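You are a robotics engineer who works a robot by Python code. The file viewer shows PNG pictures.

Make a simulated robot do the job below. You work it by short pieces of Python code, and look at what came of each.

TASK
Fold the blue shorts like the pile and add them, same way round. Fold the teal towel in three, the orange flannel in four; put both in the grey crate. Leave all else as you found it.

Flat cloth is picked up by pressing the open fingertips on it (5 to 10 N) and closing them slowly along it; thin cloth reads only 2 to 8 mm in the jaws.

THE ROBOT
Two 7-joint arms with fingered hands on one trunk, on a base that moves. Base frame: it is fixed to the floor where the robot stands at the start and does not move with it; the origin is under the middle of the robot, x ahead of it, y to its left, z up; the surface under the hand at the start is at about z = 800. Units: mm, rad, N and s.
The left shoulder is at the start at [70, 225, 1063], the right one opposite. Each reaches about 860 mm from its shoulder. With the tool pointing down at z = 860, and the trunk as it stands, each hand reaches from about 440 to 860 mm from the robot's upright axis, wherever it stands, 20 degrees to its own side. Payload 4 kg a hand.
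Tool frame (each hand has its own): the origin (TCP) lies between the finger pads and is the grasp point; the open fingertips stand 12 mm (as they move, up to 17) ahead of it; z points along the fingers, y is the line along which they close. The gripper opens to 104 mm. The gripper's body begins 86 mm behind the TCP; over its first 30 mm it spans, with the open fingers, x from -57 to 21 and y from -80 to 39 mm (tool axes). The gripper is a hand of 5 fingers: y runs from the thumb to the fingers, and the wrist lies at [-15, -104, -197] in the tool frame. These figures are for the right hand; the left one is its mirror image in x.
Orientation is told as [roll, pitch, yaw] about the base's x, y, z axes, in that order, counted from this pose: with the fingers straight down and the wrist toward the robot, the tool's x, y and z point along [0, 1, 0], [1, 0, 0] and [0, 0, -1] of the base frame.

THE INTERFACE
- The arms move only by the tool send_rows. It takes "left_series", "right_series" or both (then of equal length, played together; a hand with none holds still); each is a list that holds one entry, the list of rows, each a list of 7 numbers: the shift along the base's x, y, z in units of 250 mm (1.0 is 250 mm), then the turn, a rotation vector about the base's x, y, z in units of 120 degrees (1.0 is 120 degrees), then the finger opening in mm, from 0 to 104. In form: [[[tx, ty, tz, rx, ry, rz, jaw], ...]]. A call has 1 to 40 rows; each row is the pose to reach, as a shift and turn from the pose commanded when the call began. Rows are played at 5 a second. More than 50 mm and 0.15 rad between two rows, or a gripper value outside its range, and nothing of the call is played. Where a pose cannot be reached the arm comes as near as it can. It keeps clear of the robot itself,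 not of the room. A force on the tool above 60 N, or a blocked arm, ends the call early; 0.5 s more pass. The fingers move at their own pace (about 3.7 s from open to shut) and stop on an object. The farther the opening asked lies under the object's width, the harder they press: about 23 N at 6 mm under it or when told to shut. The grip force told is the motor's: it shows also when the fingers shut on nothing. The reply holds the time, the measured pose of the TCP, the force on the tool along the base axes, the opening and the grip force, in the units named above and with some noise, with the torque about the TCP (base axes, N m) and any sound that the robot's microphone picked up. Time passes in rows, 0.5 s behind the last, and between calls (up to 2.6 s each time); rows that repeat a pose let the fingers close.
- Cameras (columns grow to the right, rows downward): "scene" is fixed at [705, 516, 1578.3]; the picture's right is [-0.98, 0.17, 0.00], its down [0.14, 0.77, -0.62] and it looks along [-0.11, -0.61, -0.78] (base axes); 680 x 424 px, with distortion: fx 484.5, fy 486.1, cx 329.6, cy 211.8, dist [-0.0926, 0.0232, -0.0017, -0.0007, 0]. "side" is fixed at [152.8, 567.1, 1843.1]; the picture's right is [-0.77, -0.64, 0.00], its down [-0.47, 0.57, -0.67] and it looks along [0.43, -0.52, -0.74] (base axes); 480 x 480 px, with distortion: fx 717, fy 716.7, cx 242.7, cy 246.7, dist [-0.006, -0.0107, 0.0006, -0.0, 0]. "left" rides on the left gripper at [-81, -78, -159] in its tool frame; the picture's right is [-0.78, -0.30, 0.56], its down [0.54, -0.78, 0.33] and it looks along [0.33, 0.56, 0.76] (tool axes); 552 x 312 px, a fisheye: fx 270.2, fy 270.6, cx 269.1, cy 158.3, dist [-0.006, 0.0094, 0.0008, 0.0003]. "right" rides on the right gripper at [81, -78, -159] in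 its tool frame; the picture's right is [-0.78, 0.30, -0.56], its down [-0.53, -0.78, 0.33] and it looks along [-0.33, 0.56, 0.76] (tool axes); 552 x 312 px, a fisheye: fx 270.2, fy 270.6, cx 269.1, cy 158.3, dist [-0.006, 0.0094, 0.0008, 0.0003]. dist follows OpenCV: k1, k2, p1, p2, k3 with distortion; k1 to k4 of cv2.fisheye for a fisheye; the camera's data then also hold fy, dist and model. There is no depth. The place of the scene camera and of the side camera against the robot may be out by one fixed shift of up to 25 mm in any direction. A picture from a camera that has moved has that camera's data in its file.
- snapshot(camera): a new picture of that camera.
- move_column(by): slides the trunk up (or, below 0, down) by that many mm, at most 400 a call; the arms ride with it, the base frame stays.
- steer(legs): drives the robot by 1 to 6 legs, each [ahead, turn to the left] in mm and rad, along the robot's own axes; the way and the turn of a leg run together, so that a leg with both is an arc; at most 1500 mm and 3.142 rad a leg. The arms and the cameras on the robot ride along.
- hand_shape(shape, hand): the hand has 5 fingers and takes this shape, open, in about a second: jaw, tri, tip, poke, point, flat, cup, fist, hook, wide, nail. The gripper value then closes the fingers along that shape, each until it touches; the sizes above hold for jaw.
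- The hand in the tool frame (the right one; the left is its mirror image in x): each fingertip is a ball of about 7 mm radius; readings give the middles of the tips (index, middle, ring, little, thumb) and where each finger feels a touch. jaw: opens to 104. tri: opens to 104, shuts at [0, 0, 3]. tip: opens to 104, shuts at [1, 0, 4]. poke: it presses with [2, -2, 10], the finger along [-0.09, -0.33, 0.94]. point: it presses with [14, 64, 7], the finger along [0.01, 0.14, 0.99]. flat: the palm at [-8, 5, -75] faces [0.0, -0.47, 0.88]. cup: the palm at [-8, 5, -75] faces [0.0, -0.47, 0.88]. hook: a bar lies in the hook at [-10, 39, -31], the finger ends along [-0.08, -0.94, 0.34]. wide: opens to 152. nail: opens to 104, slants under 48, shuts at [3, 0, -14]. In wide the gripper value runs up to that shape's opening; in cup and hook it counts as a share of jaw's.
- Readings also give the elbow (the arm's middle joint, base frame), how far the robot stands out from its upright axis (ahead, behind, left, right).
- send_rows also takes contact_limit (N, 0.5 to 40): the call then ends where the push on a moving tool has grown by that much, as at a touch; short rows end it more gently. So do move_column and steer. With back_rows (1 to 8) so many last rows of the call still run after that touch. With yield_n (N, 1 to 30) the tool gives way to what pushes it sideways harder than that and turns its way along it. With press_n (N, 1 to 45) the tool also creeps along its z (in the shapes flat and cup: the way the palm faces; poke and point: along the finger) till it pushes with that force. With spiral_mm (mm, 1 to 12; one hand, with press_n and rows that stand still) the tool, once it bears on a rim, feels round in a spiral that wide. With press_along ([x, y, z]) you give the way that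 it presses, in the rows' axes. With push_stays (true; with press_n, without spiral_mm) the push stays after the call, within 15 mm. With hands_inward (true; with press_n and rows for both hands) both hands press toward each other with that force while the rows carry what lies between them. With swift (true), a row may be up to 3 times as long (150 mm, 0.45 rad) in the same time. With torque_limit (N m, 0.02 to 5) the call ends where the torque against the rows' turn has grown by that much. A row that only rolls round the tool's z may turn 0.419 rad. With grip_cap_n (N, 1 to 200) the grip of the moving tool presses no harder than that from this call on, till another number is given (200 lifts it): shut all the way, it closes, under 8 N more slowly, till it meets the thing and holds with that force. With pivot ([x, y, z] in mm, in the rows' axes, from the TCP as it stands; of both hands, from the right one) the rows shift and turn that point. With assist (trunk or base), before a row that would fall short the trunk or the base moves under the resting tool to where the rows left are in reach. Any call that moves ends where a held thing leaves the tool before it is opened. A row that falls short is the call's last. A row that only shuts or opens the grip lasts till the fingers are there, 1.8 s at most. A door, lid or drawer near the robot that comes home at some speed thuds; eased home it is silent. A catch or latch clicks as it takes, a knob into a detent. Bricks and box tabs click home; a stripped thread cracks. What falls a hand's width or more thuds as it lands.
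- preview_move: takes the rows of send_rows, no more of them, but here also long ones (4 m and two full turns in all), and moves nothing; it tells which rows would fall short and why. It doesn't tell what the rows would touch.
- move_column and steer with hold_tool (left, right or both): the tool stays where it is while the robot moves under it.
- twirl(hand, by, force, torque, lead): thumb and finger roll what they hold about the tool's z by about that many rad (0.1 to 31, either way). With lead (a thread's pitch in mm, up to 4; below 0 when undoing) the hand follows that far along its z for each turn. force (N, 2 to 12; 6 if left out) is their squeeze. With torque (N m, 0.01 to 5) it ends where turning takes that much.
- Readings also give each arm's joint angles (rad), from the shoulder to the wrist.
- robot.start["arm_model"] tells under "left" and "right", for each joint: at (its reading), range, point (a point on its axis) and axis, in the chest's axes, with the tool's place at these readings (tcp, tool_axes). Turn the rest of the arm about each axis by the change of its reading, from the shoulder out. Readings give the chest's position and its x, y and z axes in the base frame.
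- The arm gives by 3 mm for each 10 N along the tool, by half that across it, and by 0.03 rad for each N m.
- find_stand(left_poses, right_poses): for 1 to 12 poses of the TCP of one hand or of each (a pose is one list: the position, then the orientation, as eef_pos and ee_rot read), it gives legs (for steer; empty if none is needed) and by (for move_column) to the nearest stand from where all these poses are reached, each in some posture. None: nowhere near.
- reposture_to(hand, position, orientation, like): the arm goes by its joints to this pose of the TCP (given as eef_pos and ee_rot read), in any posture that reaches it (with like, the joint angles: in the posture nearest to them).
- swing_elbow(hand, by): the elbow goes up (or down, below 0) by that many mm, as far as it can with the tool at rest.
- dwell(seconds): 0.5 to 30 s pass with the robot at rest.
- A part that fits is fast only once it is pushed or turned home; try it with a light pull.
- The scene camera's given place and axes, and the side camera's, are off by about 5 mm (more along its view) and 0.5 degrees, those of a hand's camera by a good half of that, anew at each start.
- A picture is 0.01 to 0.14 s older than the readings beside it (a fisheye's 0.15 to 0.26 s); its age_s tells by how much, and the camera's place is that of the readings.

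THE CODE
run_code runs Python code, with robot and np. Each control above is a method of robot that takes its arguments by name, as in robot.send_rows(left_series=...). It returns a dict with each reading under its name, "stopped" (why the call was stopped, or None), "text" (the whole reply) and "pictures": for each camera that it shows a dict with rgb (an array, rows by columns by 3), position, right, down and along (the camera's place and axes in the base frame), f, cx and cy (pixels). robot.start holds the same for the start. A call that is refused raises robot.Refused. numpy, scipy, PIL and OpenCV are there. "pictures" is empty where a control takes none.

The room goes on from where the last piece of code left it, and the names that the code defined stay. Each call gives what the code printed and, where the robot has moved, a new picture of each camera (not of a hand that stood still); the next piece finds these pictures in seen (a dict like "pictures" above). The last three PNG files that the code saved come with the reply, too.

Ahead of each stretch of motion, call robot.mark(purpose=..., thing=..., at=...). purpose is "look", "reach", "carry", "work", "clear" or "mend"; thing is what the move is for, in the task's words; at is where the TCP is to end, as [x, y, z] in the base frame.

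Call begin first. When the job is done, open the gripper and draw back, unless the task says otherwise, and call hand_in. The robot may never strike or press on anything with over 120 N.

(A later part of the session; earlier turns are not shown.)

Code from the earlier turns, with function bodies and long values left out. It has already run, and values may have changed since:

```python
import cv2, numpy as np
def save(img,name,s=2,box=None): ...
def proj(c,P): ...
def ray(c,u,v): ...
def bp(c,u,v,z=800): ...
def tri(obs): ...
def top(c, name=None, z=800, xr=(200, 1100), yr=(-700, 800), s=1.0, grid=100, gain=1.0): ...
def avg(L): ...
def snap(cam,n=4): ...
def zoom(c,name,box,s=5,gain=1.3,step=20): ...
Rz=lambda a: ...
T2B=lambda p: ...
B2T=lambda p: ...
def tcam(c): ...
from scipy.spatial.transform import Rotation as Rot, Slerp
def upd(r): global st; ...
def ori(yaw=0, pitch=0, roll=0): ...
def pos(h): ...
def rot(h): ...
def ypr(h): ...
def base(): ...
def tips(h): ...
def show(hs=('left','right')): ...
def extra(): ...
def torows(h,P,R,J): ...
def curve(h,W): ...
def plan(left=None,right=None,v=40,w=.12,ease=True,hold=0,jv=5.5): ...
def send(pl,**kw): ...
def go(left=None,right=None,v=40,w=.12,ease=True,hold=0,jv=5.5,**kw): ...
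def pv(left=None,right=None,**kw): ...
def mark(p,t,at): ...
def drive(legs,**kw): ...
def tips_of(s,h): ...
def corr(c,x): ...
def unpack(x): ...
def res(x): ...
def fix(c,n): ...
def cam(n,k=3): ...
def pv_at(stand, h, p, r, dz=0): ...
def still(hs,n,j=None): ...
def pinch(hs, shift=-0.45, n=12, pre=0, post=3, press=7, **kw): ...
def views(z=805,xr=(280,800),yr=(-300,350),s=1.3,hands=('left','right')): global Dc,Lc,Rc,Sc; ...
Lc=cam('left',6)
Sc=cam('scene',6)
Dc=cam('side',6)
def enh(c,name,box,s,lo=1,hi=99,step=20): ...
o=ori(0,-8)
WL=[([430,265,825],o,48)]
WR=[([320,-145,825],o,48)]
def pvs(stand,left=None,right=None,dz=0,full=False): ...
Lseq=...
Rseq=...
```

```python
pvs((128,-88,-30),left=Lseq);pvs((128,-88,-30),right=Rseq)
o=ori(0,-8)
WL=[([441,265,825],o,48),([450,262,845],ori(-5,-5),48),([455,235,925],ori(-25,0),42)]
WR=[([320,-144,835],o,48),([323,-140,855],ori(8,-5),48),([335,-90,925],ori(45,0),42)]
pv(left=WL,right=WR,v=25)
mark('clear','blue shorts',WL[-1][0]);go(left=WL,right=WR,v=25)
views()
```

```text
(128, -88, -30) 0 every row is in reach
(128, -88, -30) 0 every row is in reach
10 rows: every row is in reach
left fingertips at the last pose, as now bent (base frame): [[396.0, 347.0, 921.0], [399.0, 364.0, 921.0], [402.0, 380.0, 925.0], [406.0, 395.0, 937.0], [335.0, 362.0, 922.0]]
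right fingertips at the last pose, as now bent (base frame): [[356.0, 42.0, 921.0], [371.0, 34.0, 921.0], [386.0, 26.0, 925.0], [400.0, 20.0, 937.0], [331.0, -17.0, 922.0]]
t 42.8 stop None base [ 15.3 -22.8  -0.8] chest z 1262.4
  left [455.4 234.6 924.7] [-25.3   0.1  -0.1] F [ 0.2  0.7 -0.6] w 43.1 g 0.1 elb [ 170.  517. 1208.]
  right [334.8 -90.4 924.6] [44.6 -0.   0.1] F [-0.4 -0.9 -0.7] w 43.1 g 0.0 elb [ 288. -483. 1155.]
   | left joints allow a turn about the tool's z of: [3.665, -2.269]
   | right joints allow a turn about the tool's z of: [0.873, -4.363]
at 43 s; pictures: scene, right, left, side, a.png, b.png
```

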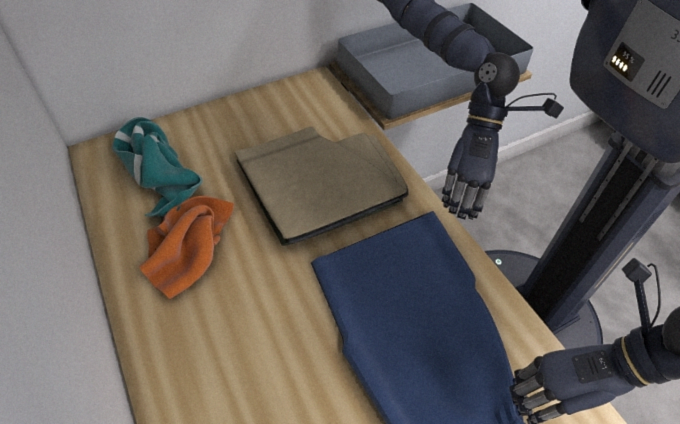

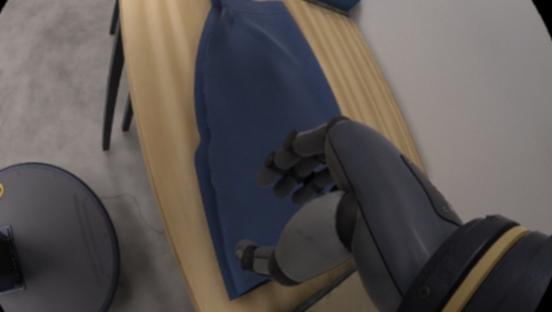

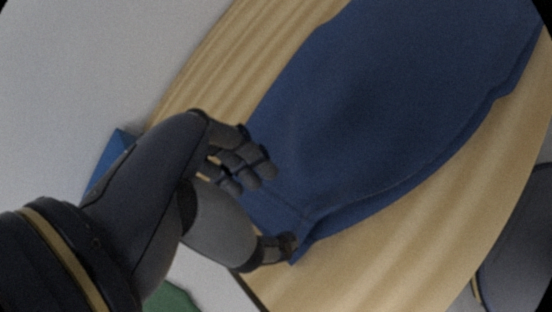

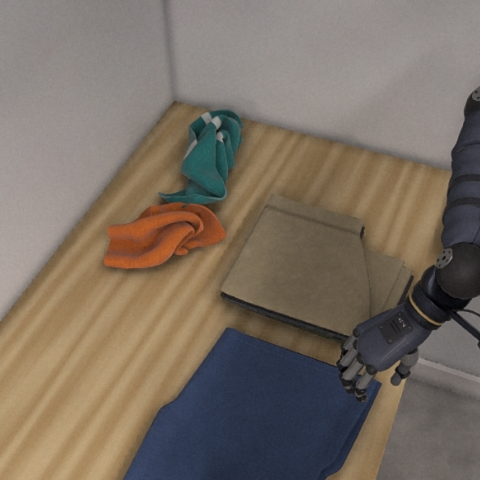

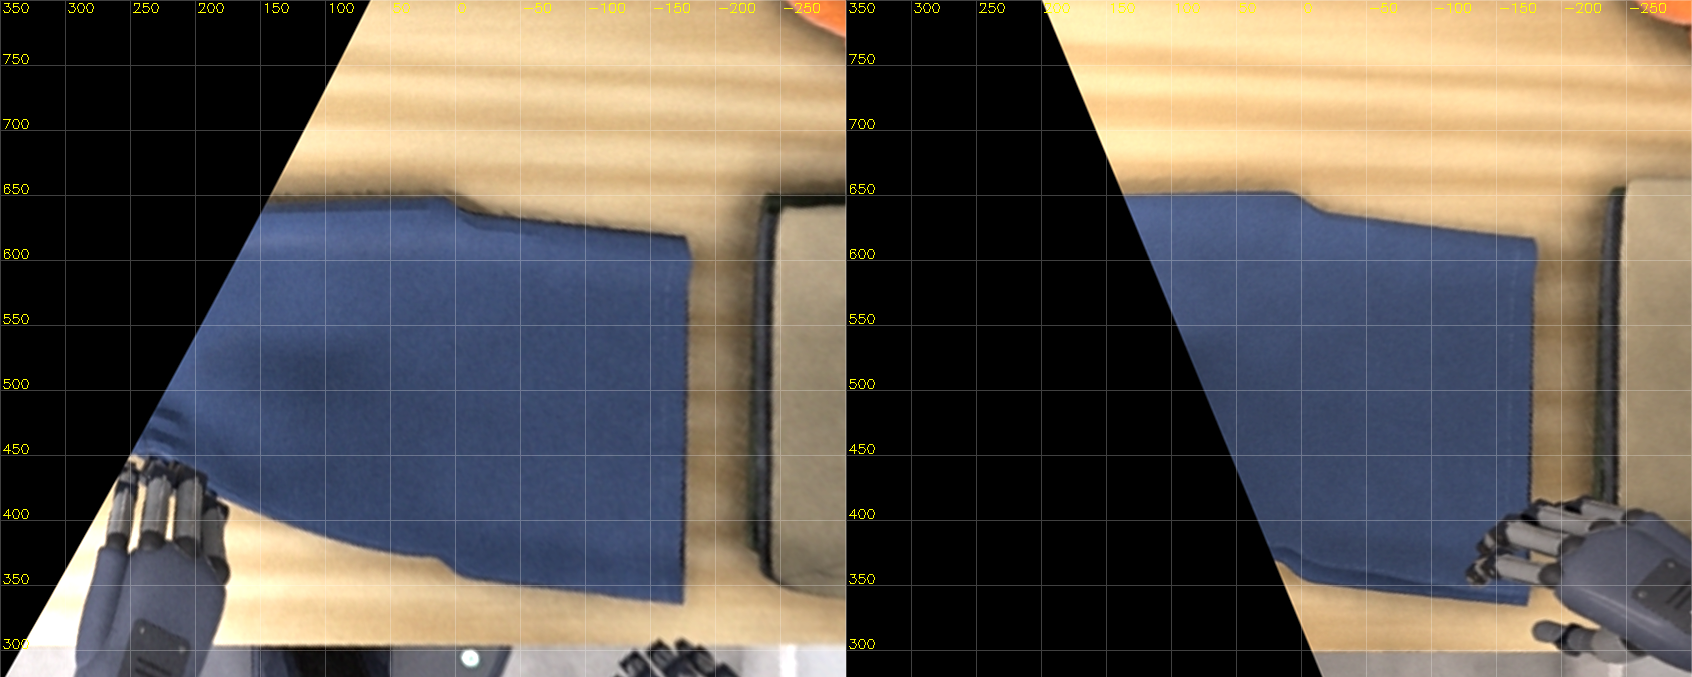

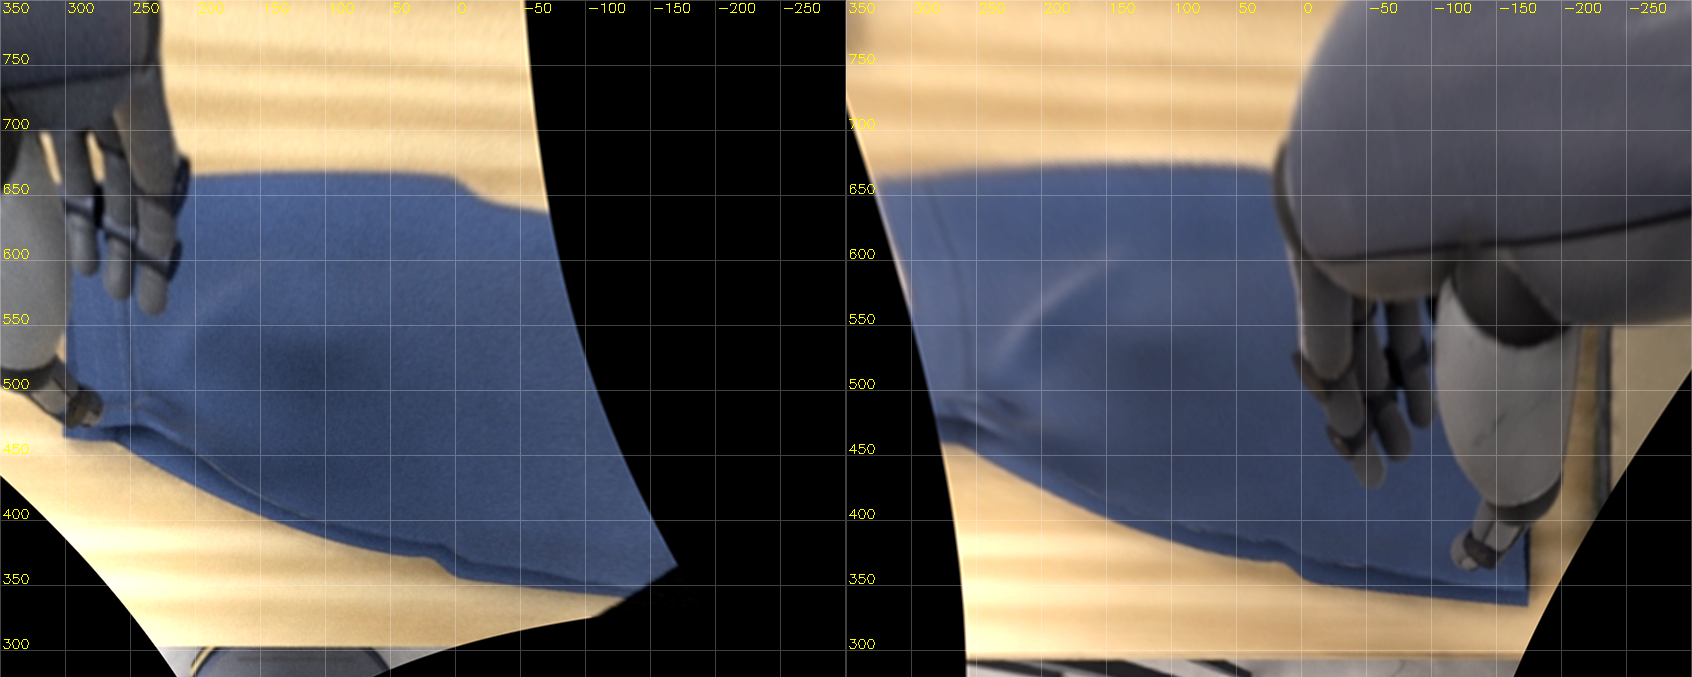

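```python
mark('reach','blue shorts',(572,-138,823))
drive([[0,-0.51],[130,0]])
WL=[([578,-115,885],ori(-80),42),([572,-138,826],ori(-90),42)]
WR=[([375,-165,885],ori(72),42),([372,-138,824],ori(90),42)]
pv(left=WL,right=WR)
```

```text
t 45.6 stop None base [124.8 -89.  -29.7] chest z 1262.4
  left [634.8 -78.5 926.2] [-54.7   0.3   0. ] F [ 0.4 -1.3  0.3] w 43.1 g 0.1 elb [ 527.  306. 1208.]
  right [ 370.7 -302.5  925.8] [15.2  0.1  0. ] F [ 1.1  0.6 -0.8] w 43.1 g 0.1 elb [ 140. -623. 1155.]
13 rows: every row is in reach
left fingertips at the last pose, as now bent (base frame): [[592.0, 6.0, 821.0], [608.0, 11.0, 821.0], [624.0, 15.0, 825.0], [640.0, 18.0, 837.0], [581.0, 63.0, 822.0]]
right fingertips at the last pose, as now bent (base frame): [[384.0, 1.0, 819.0], [401.0, 6.0, 819.0], [416.0, 12.0, 823.0], [429.0, 18.0, 835.0], [407.0, -51.0, 820.0]]
at 46 s; pictures: scene, right, left, side
```

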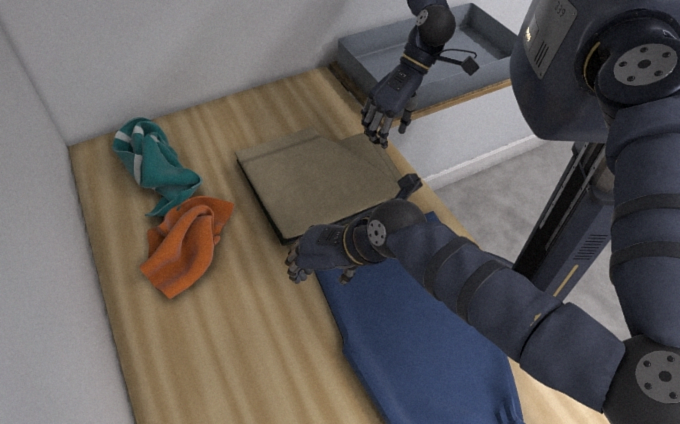

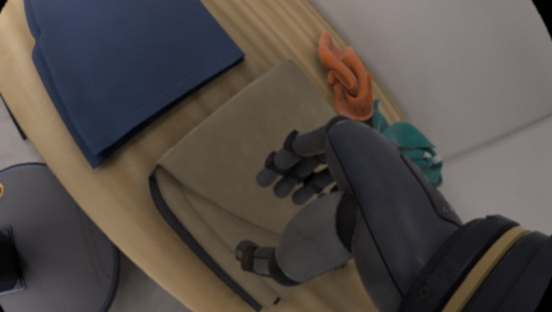

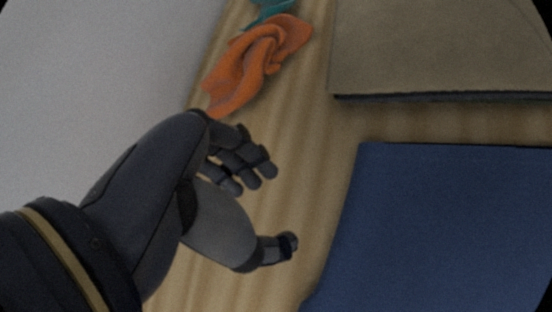

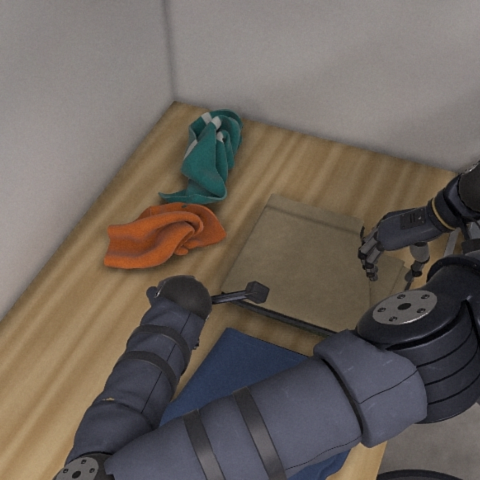

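```python
t=robot.preview_move(**plan(left=WL,right=WR))['text']
if 'every row' in t:
    go(left=WL,right=WR,hold=1)
    print(tips('left').round(0).tolist(),tips('right').round(0).tolist())
```

```text
t 48.9 stop None base [125.  -89.  -29.7] chest z 1262.7
  left [ 573.7 -139.1  824.3] [-89.9  -0.2  -0.1] F [1.2 1.5 0.7] w 43.1 g 0.0 elb [ 560.  244. 1154.]
  right [ 374.4 -139.1  822.9] [89.8 -0.1  0.1] F [-0.3 -1.   0.3] w 43.1 g 0.0 elb [ 327. -509. 1169.]
   | left joints allow a turn about the tool's z of: [3.316, -1.92]
   | right joints allow a turn about the tool's z of: [2.618, -1.92]
[[567.0, -167.0, 820.0], [584.0, -167.0, 820.0], [601.0, -168.0, 824.0], [617.0, -169.0, 836.0], [574.0, -110.0, 822.0]] [[369.0, -111.0, 819.0], [386.0, -111.0, 818.0], [403.0, -110.0, 823.0], [416.0, -108.0, 835.0], [374.0, -168.0, 821.0]]
at 49 s; pictures: scene, right, left, side
```

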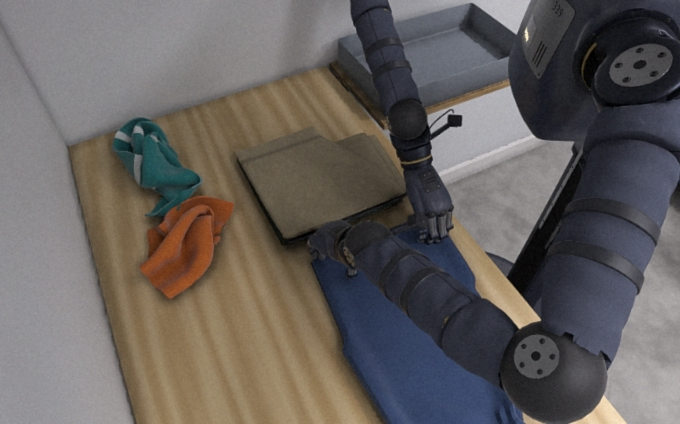

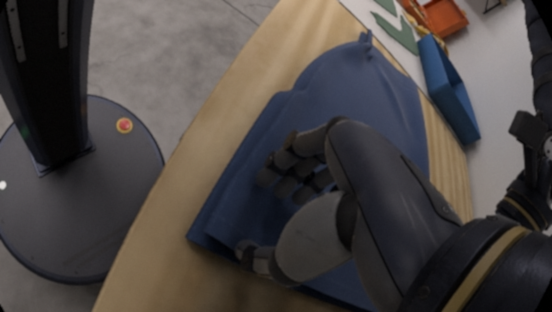

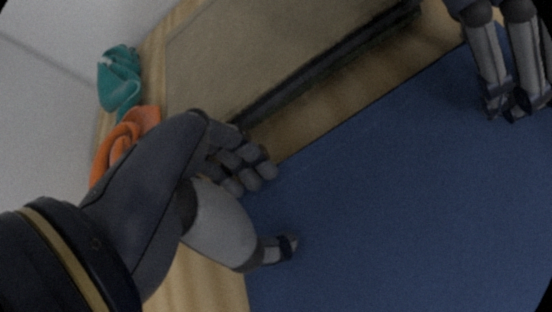

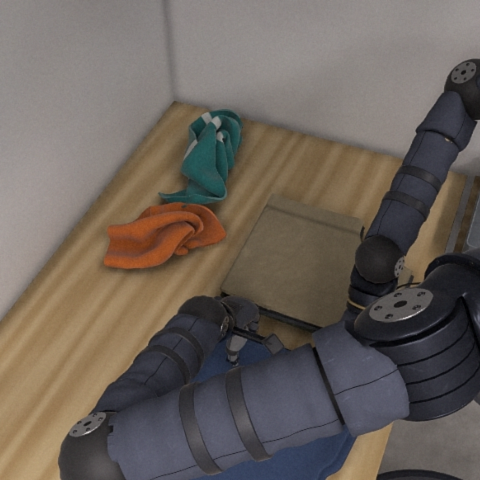

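```python
mark('reach','blue shorts',(374,-120,816))
pinch(('left','right'),shift={'left':-.35,'right':.4},n=11,pre=6,press=8)
pl,pr=pos('left'),pos('right')
WL=[(pl+[0,-3,25],ori(-90),0),(pl+[0,-25,75],ori(-90),0)];WR=[(pr+[0,-3,25],ori(90),0),(pr+[0,-25,75],ori(90),0)]
mark('carry','blue shorts',WR[-1][0]);go(left=WL,right=WR,v=20)
Lc=cam('left');Rc=cam('right');Sc=cam('scene')
zoom(Lc,'a.png',(150,0,552,312),3.5,1.8,50);zoom(Rc,'b.png',(100,0,500,312),3.5,1.8,50);zoom(Sc,'c.png',(260,160,520,400),5,1.6);
```

```text
t 53.4 stop None base [125.  -89.  -29.7] chest z 1262.7
  left [ 574.8 -126.7  815.6] [-89.9   0.1   0.1] F [ 2.1 -1.1  8.3] w 0.0 g 23.2 elb [ 555.  252. 1155.]
  right [ 374.6 -122.4  813.9] [89.7  0.1  0. ] F [ 0.7 -2.5  8.8] w 9.0 g 22.6 elb [ 332. -496. 1155.]
   | left_mean force: [0.82, -2.35, 8.97]
   | right_mean force: [1.38, -1.99, 8.65]
   | left joints allow a turn about the tool's z of: [3.316, -2.094]
   | right joints allow a turn about the tool's z of: [2.443, -1.745]
left [[566.0, -131.0, 811.0], [586.0, -129.0, 813.0], [601.0, -127.0, 815.0], [618.0, -128.0, 828.0], [577.0, -126.0, 812.0]]
right [[369.0, -111.0, 811.0], [385.0, -112.0, 811.0], [403.0, -115.0, 813.0], [418.0, -114.0, 826.0], [374.0, -128.0, 813.0]]
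t 55.1 stop None base [125.  -89.  -29.7] chest z 1262.4
  left [ 574.4 -149.7  886. ] [-89.9  -0.3  -0.1] F [0.2 0.3 0. ] w 0.0 g 3.2 elb [ 565.  250. 1175.]
  right [ 375.  -147.   885.2] [90.2 -0.3  0.2] F [-0.5  0.7 -2.1] w 5.7 g 22.8 elb [ 309. -535. 1177.]
   | left joints allow a turn about the tool's z of: [3.316, -1.745]
   | right joints allow a turn about the tool's z of: [1.222, -2.269]
at 57 s; pictures: scene, right, left, side, a.png, b.png, c.png
```

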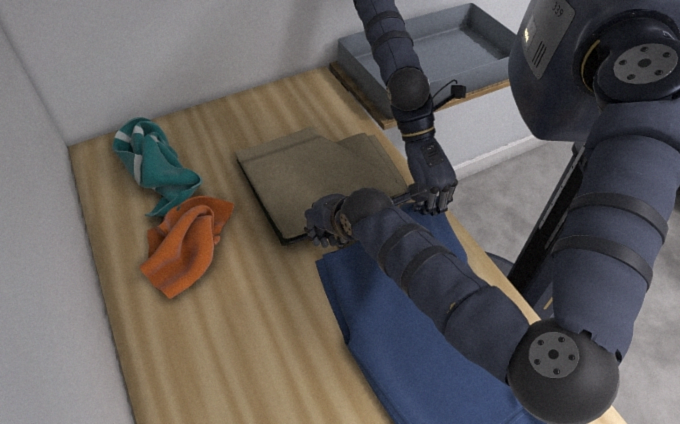

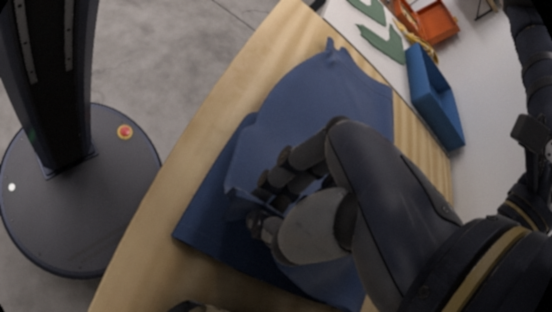

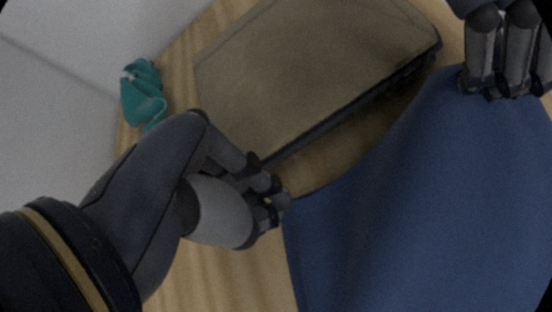

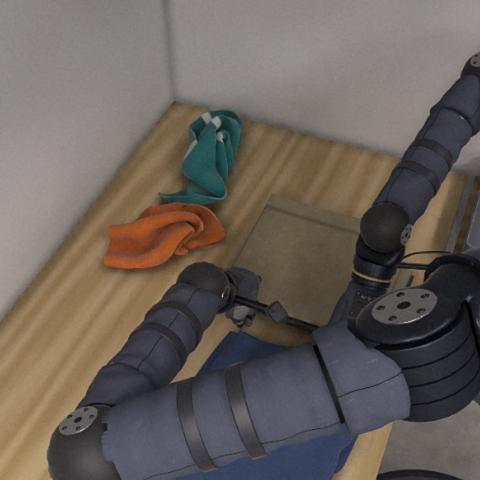

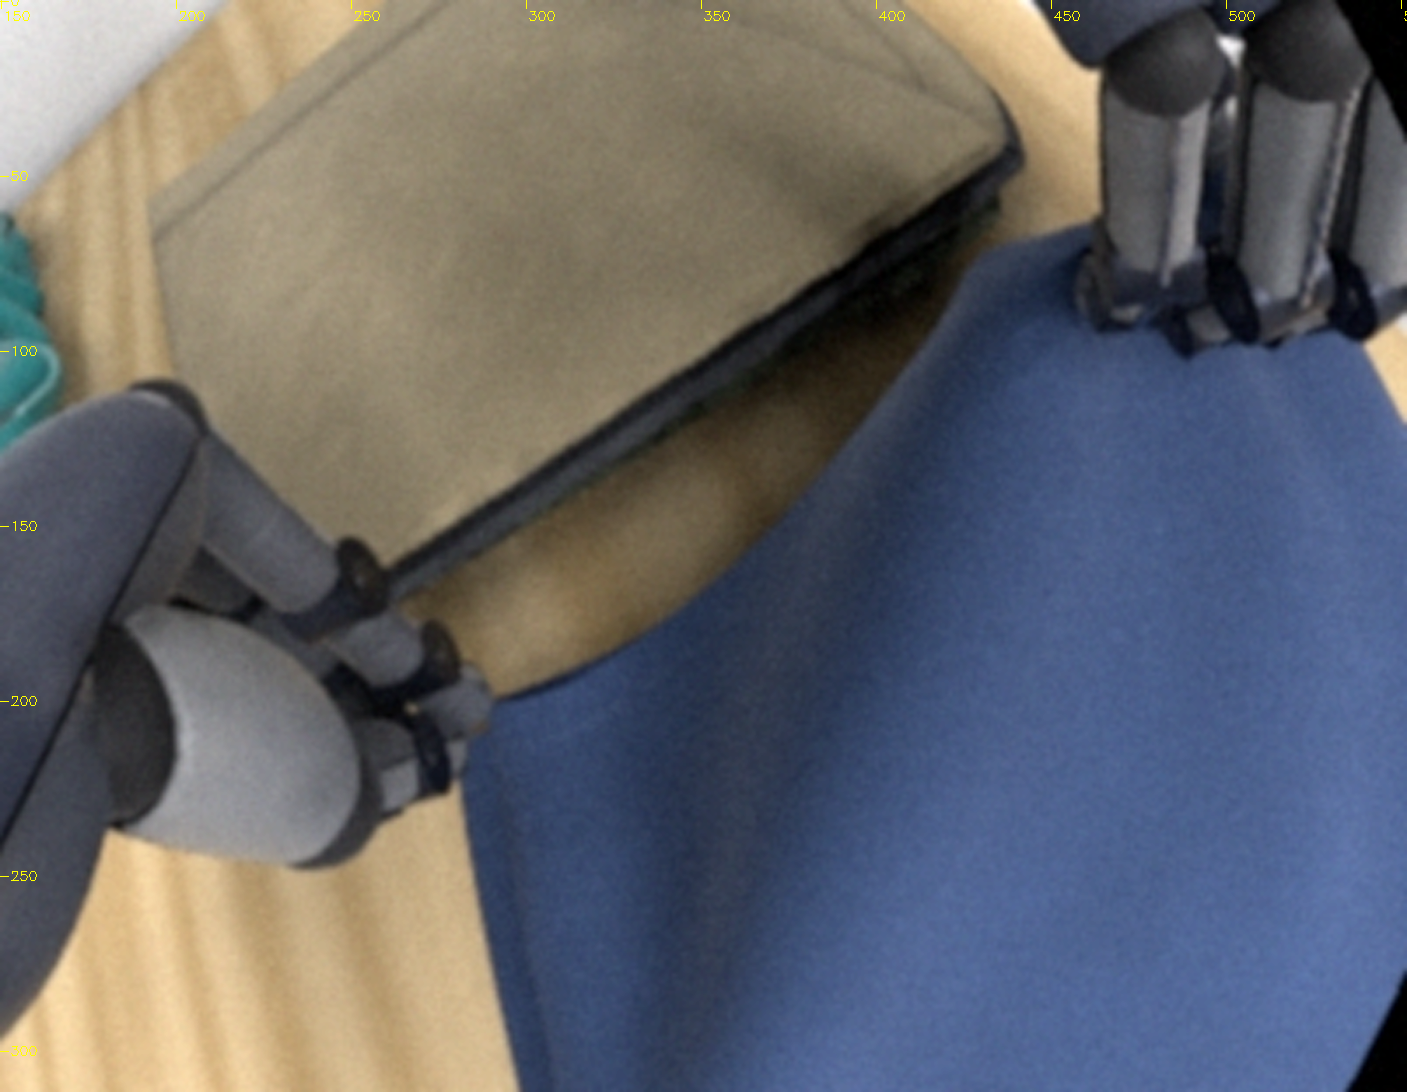

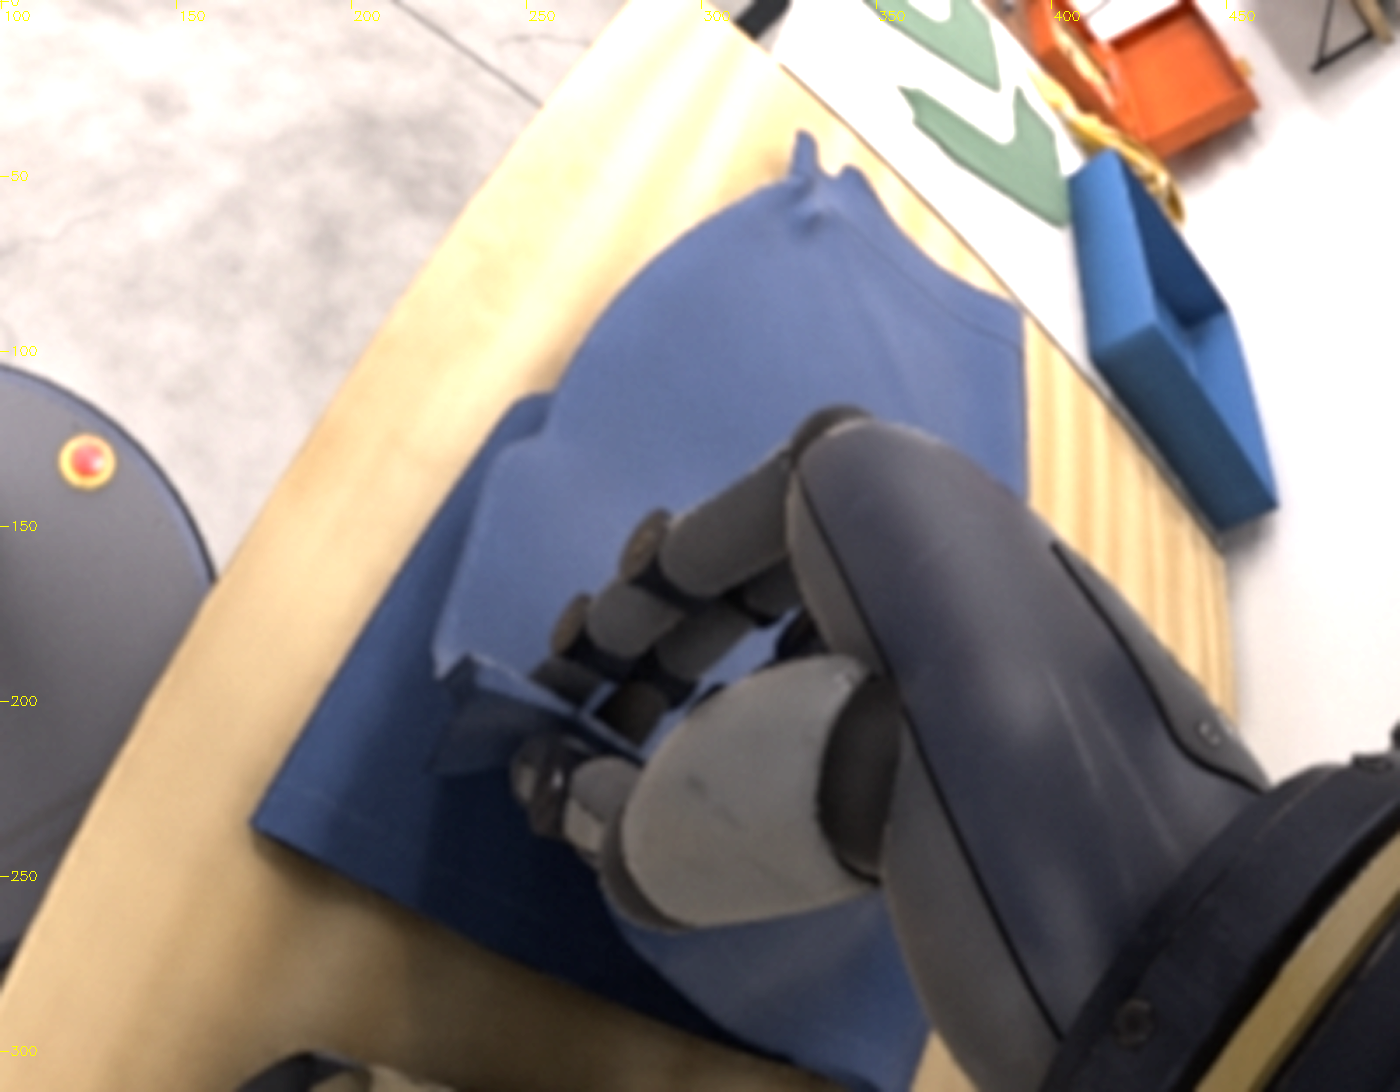

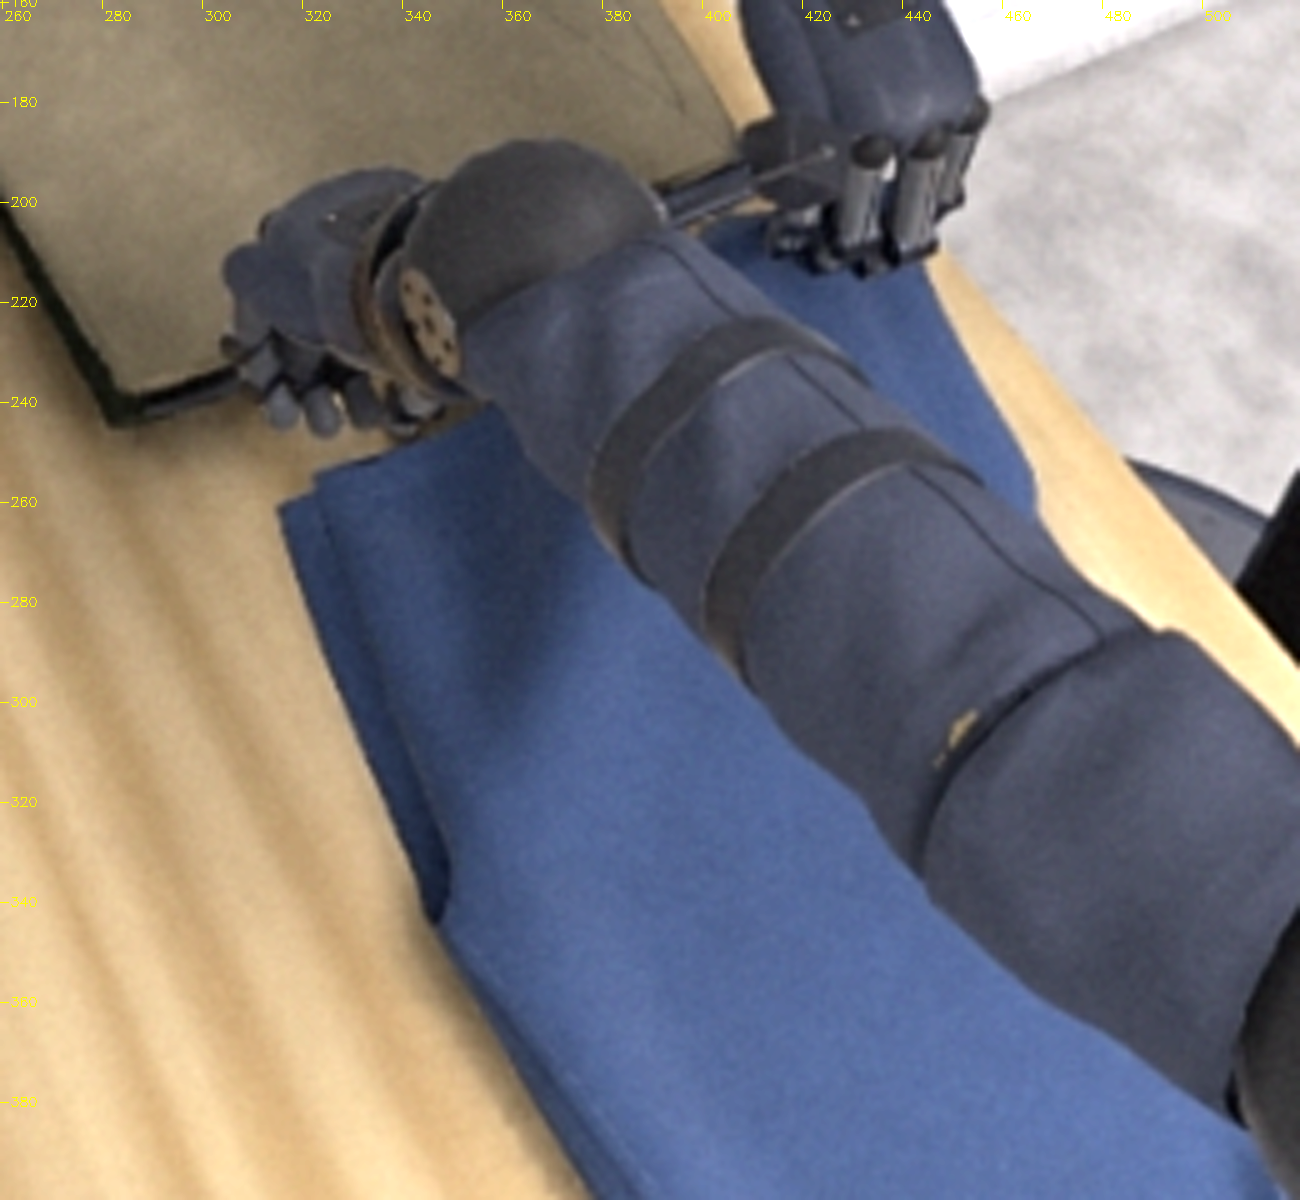

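```python
WL=[([572,-148,860],ori(-90,1),35),([571,-147,838],ori(-90,1),52),([570,-147,824],ori(-90,1),62)]
WR=[([374,-122,840],ori(90,1),0),([374,-118,827],ori(90,2),14),([374,-147,826],ori(90,3.5),62)]
mark('mend','blue shorts',WR[-1][0]);go(left=WL,right=WR,v=20,hold=2)
print(tips('left').round(0).tolist(),tips('right').round(0).tolist())
Lc=cam('left');Rc=cam('right');Sc=cam('scene')
zoom(Lc,'a.png',(150,0,552,312),3.5,1.8,50);zoom(Rc,'b.png',(100,0,500,312),3.5,1.8,50);
```

```text
t 61.3 stop None base [125.  -89.  -29.7] chest z 1261.9
  left [ 570.1 -146.6  824.4] [-90.4   0.9  -0.1] F [-0.2  1.1  1.1] w 62.0 g 0.1 elb [ 559.  242. 1148.]
  right [ 373.7 -147.3  825.8] [90.2  3.3 -0.2] F [0.1 1.1 0. ] w 61.6 g 0.0 elb [ 295. -532. 1142.]
   | left_mean force: [-0.5, 0.92, 1.11]
   | right_mean force: [-0.22, 1.11, -0.02]
   | left joints allow a turn about the tool's z of: [3.316, -2.094]
   | right joints allow a turn about the tool's z of: [2.618, -2.269]
[[564.0, -186.0, 821.0], [581.0, -184.0, 821.0], [598.0, -185.0, 825.0], [612.0, -186.0, 837.0], [570.0, -109.0, 820.0]] [[368.0, -109.0, 824.0], [384.0, -109.0, 824.0], [402.0, -109.0, 828.0], [416.0, -108.0, 840.0], [373.0, -185.0, 820.0]]
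at 61 s; pictures: scene, right, left, side, a.png, b.png
```

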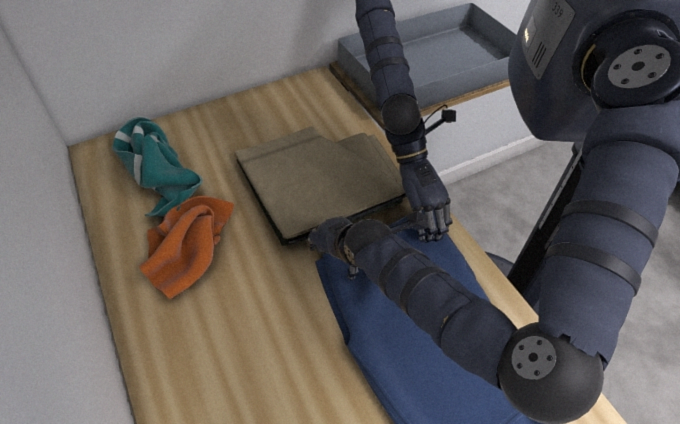

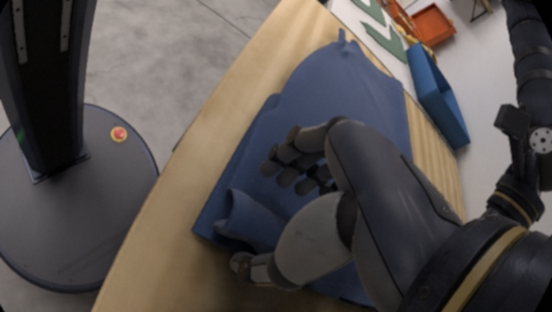

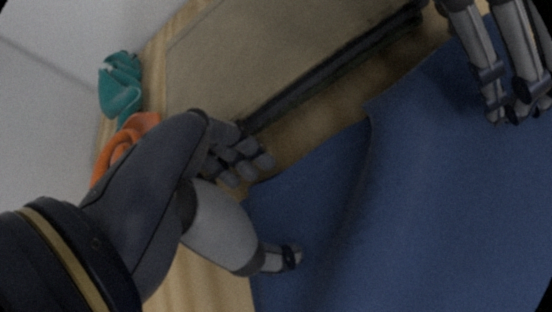

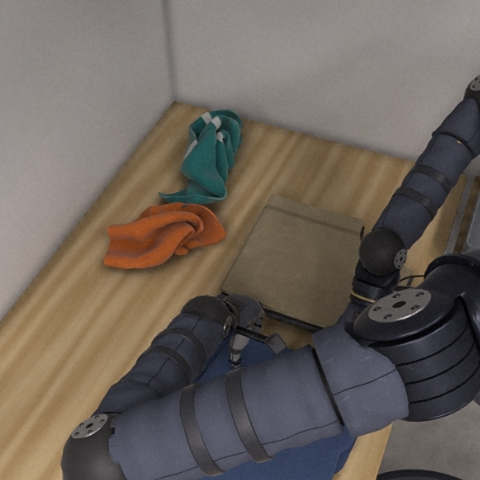

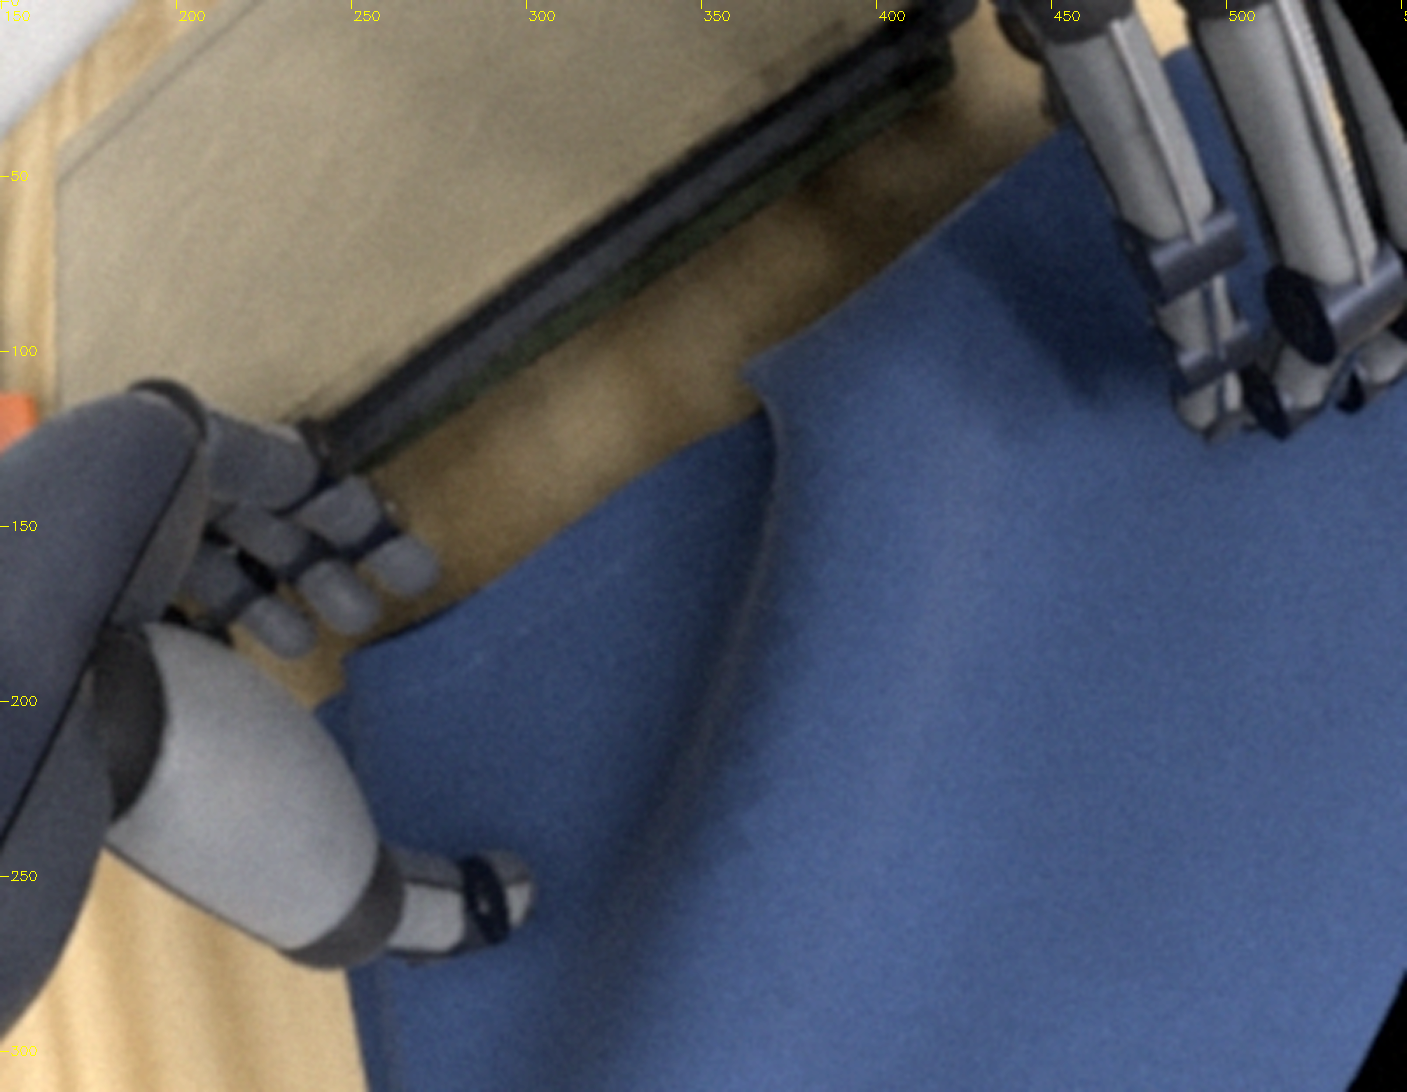

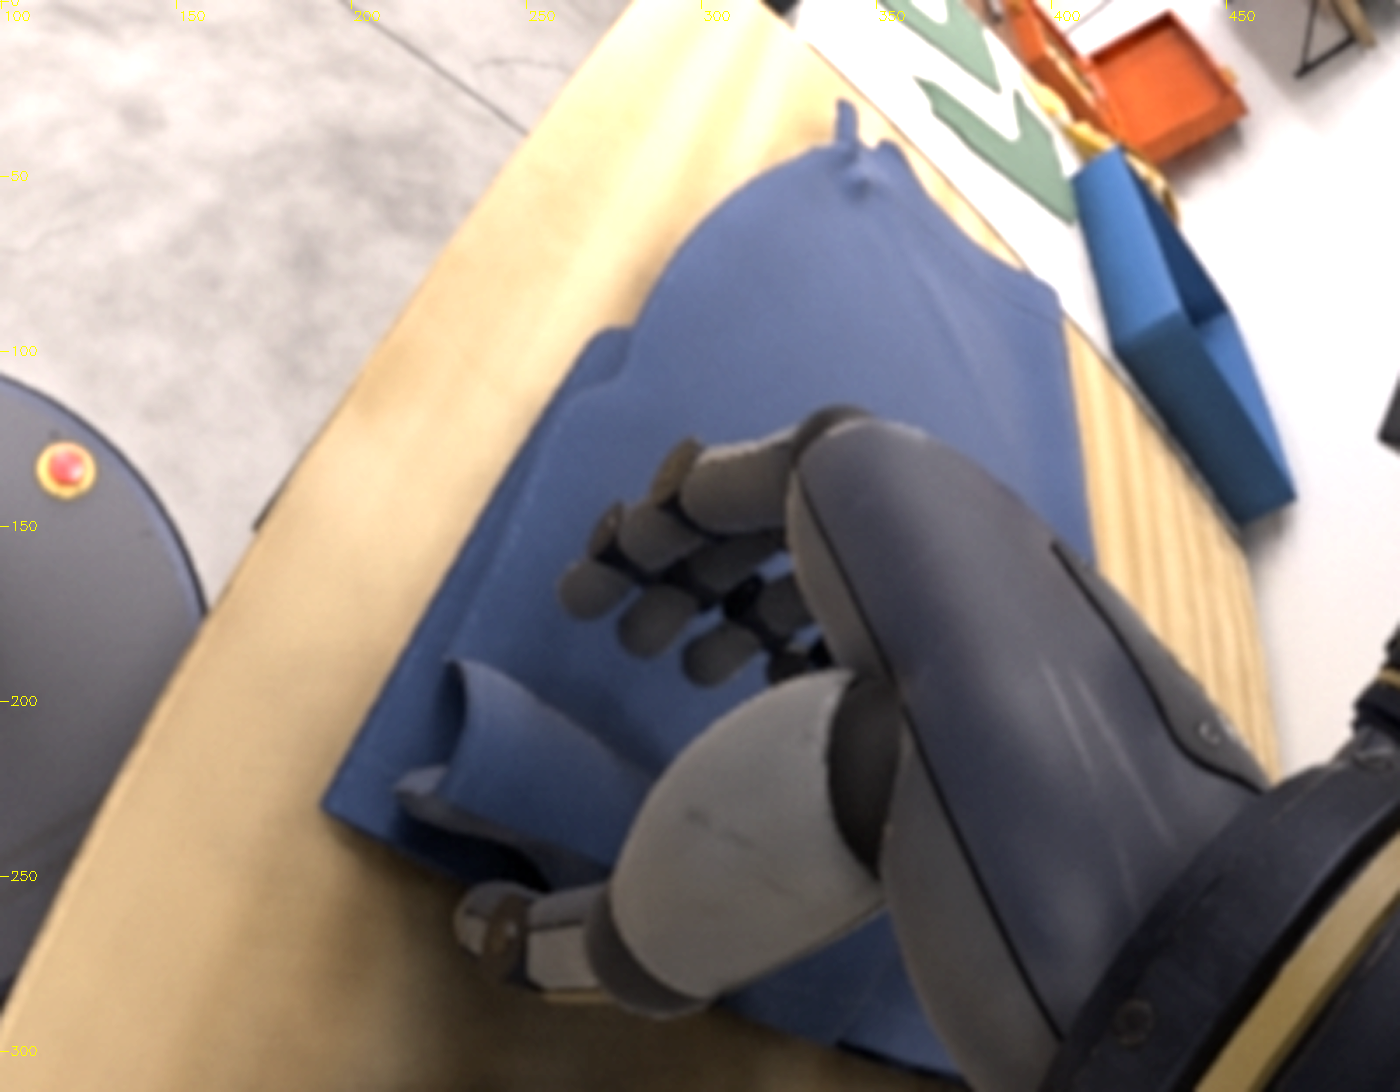

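```python
for n,c,p,z in [('top corner',Lc,(247,188),808),('top hem',Lc,(278,172),806),('bottom corner',Lc,(240,201.5),801),('hem mid',Lc,(340,130),806),('b near corner',Rc,(191.5,229),801),('b hem',Rc,(235,252),801),('t corner',Rc,(213,227),815),('bnotch',Rc,(270,94.5),801),('tnotch',Rc,(263,113),807)]:
    print(n,bp(c,*p,z).round(0))
```

```text
top corner [ 596. -182.  808.]
top hem [ 564. -180.  806.]
bottom corner [ 612. -179.  801.]
hem mid [ 503. -180.  806.]
b near corner [ 338. -174.  801.]
b hem [ 376. -174.  801.]
t corner [ 347. -170.  815.]
bnotch [352.  -6. 801.]
tnotch [352. -43. 807.]
at 61 s; pictures: none, as the robot has not moved
```

```python
mark('reach','blue shorts',(374,-120,815))
go(left=[([570,-152,818],ori(-90,1),62)],right=[([374,-148,819],ori(90,3.5),62)],v=8)
pinch(('left','right'),shift={'left':-.45,'right':.45},n=15,pre=4,press=8)
Lc=cam('left');Rc=cam('right')
zoom(Lc,'a.png',(150,50,450,312),4,1.8,50);zoom(Rc,'b.png',(130,50,430,312),4,1.8,50);
```

```text
t 62.4 stop None base [125.  -89.  -29.7] chest z 1261.9
  left [ 569.3 -151.9  817.8] [-89.9   0.9  -0.1] F [ 0.5 -0.6  0.4] w 62.3 g 0.1 elb [ 560.  237. 1142.]
  right [ 373.9 -147.9  819.2] [90.1  3.5  0.2] F [-0.2  0.3  0. ] w 61.6 g 0.1 elb [ 295. -530. 1138.]
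   | left joints allow a turn about the tool's z of: [3.316, -2.094]
   | right joints allow a turn about the tool's z of: [2.618, -2.269]
t 67.3 stop None base [125.  -89.  -29.7] chest z 1261.9
  left [ 569.3 -127.7  813.5] [-89.9   1.6   0.1] F [-1.4 -2.   9.5] w 11.9 g 23.1 elb [ 551.  256. 1151.]
  right [ 372.8 -119.3  813.5] [90.   4.1  0. ] F [ 0.6 -1.3  7.6] w 11.7 g 22.7 elb [ 304. -511. 1123.]
   | left_mean force: [-0.15, -2.65, 8.46]
   | right_mean force: [1.45, -1.26, 8.15]
   | left joints allow a turn about the tool's z of: [0.0, -2.618]
   | right joints allow a turn about the tool's z of: [2.618, -1.92]
left [[564.0, -144.0, 810.0], [580.0, -143.0, 810.0], [597.0, -138.0, 814.0], [612.0, -139.0, 825.0], [567.0, -127.0, 814.0]]
right [[368.0, -103.0, 810.0], [384.0, -105.0, 811.0], [400.0, -109.0, 813.0], [417.0, -108.0, 827.0], [370.0, -120.0, 815.0]]
at 67 s; pictures: scene, right, left, side, a.png, b.png
```

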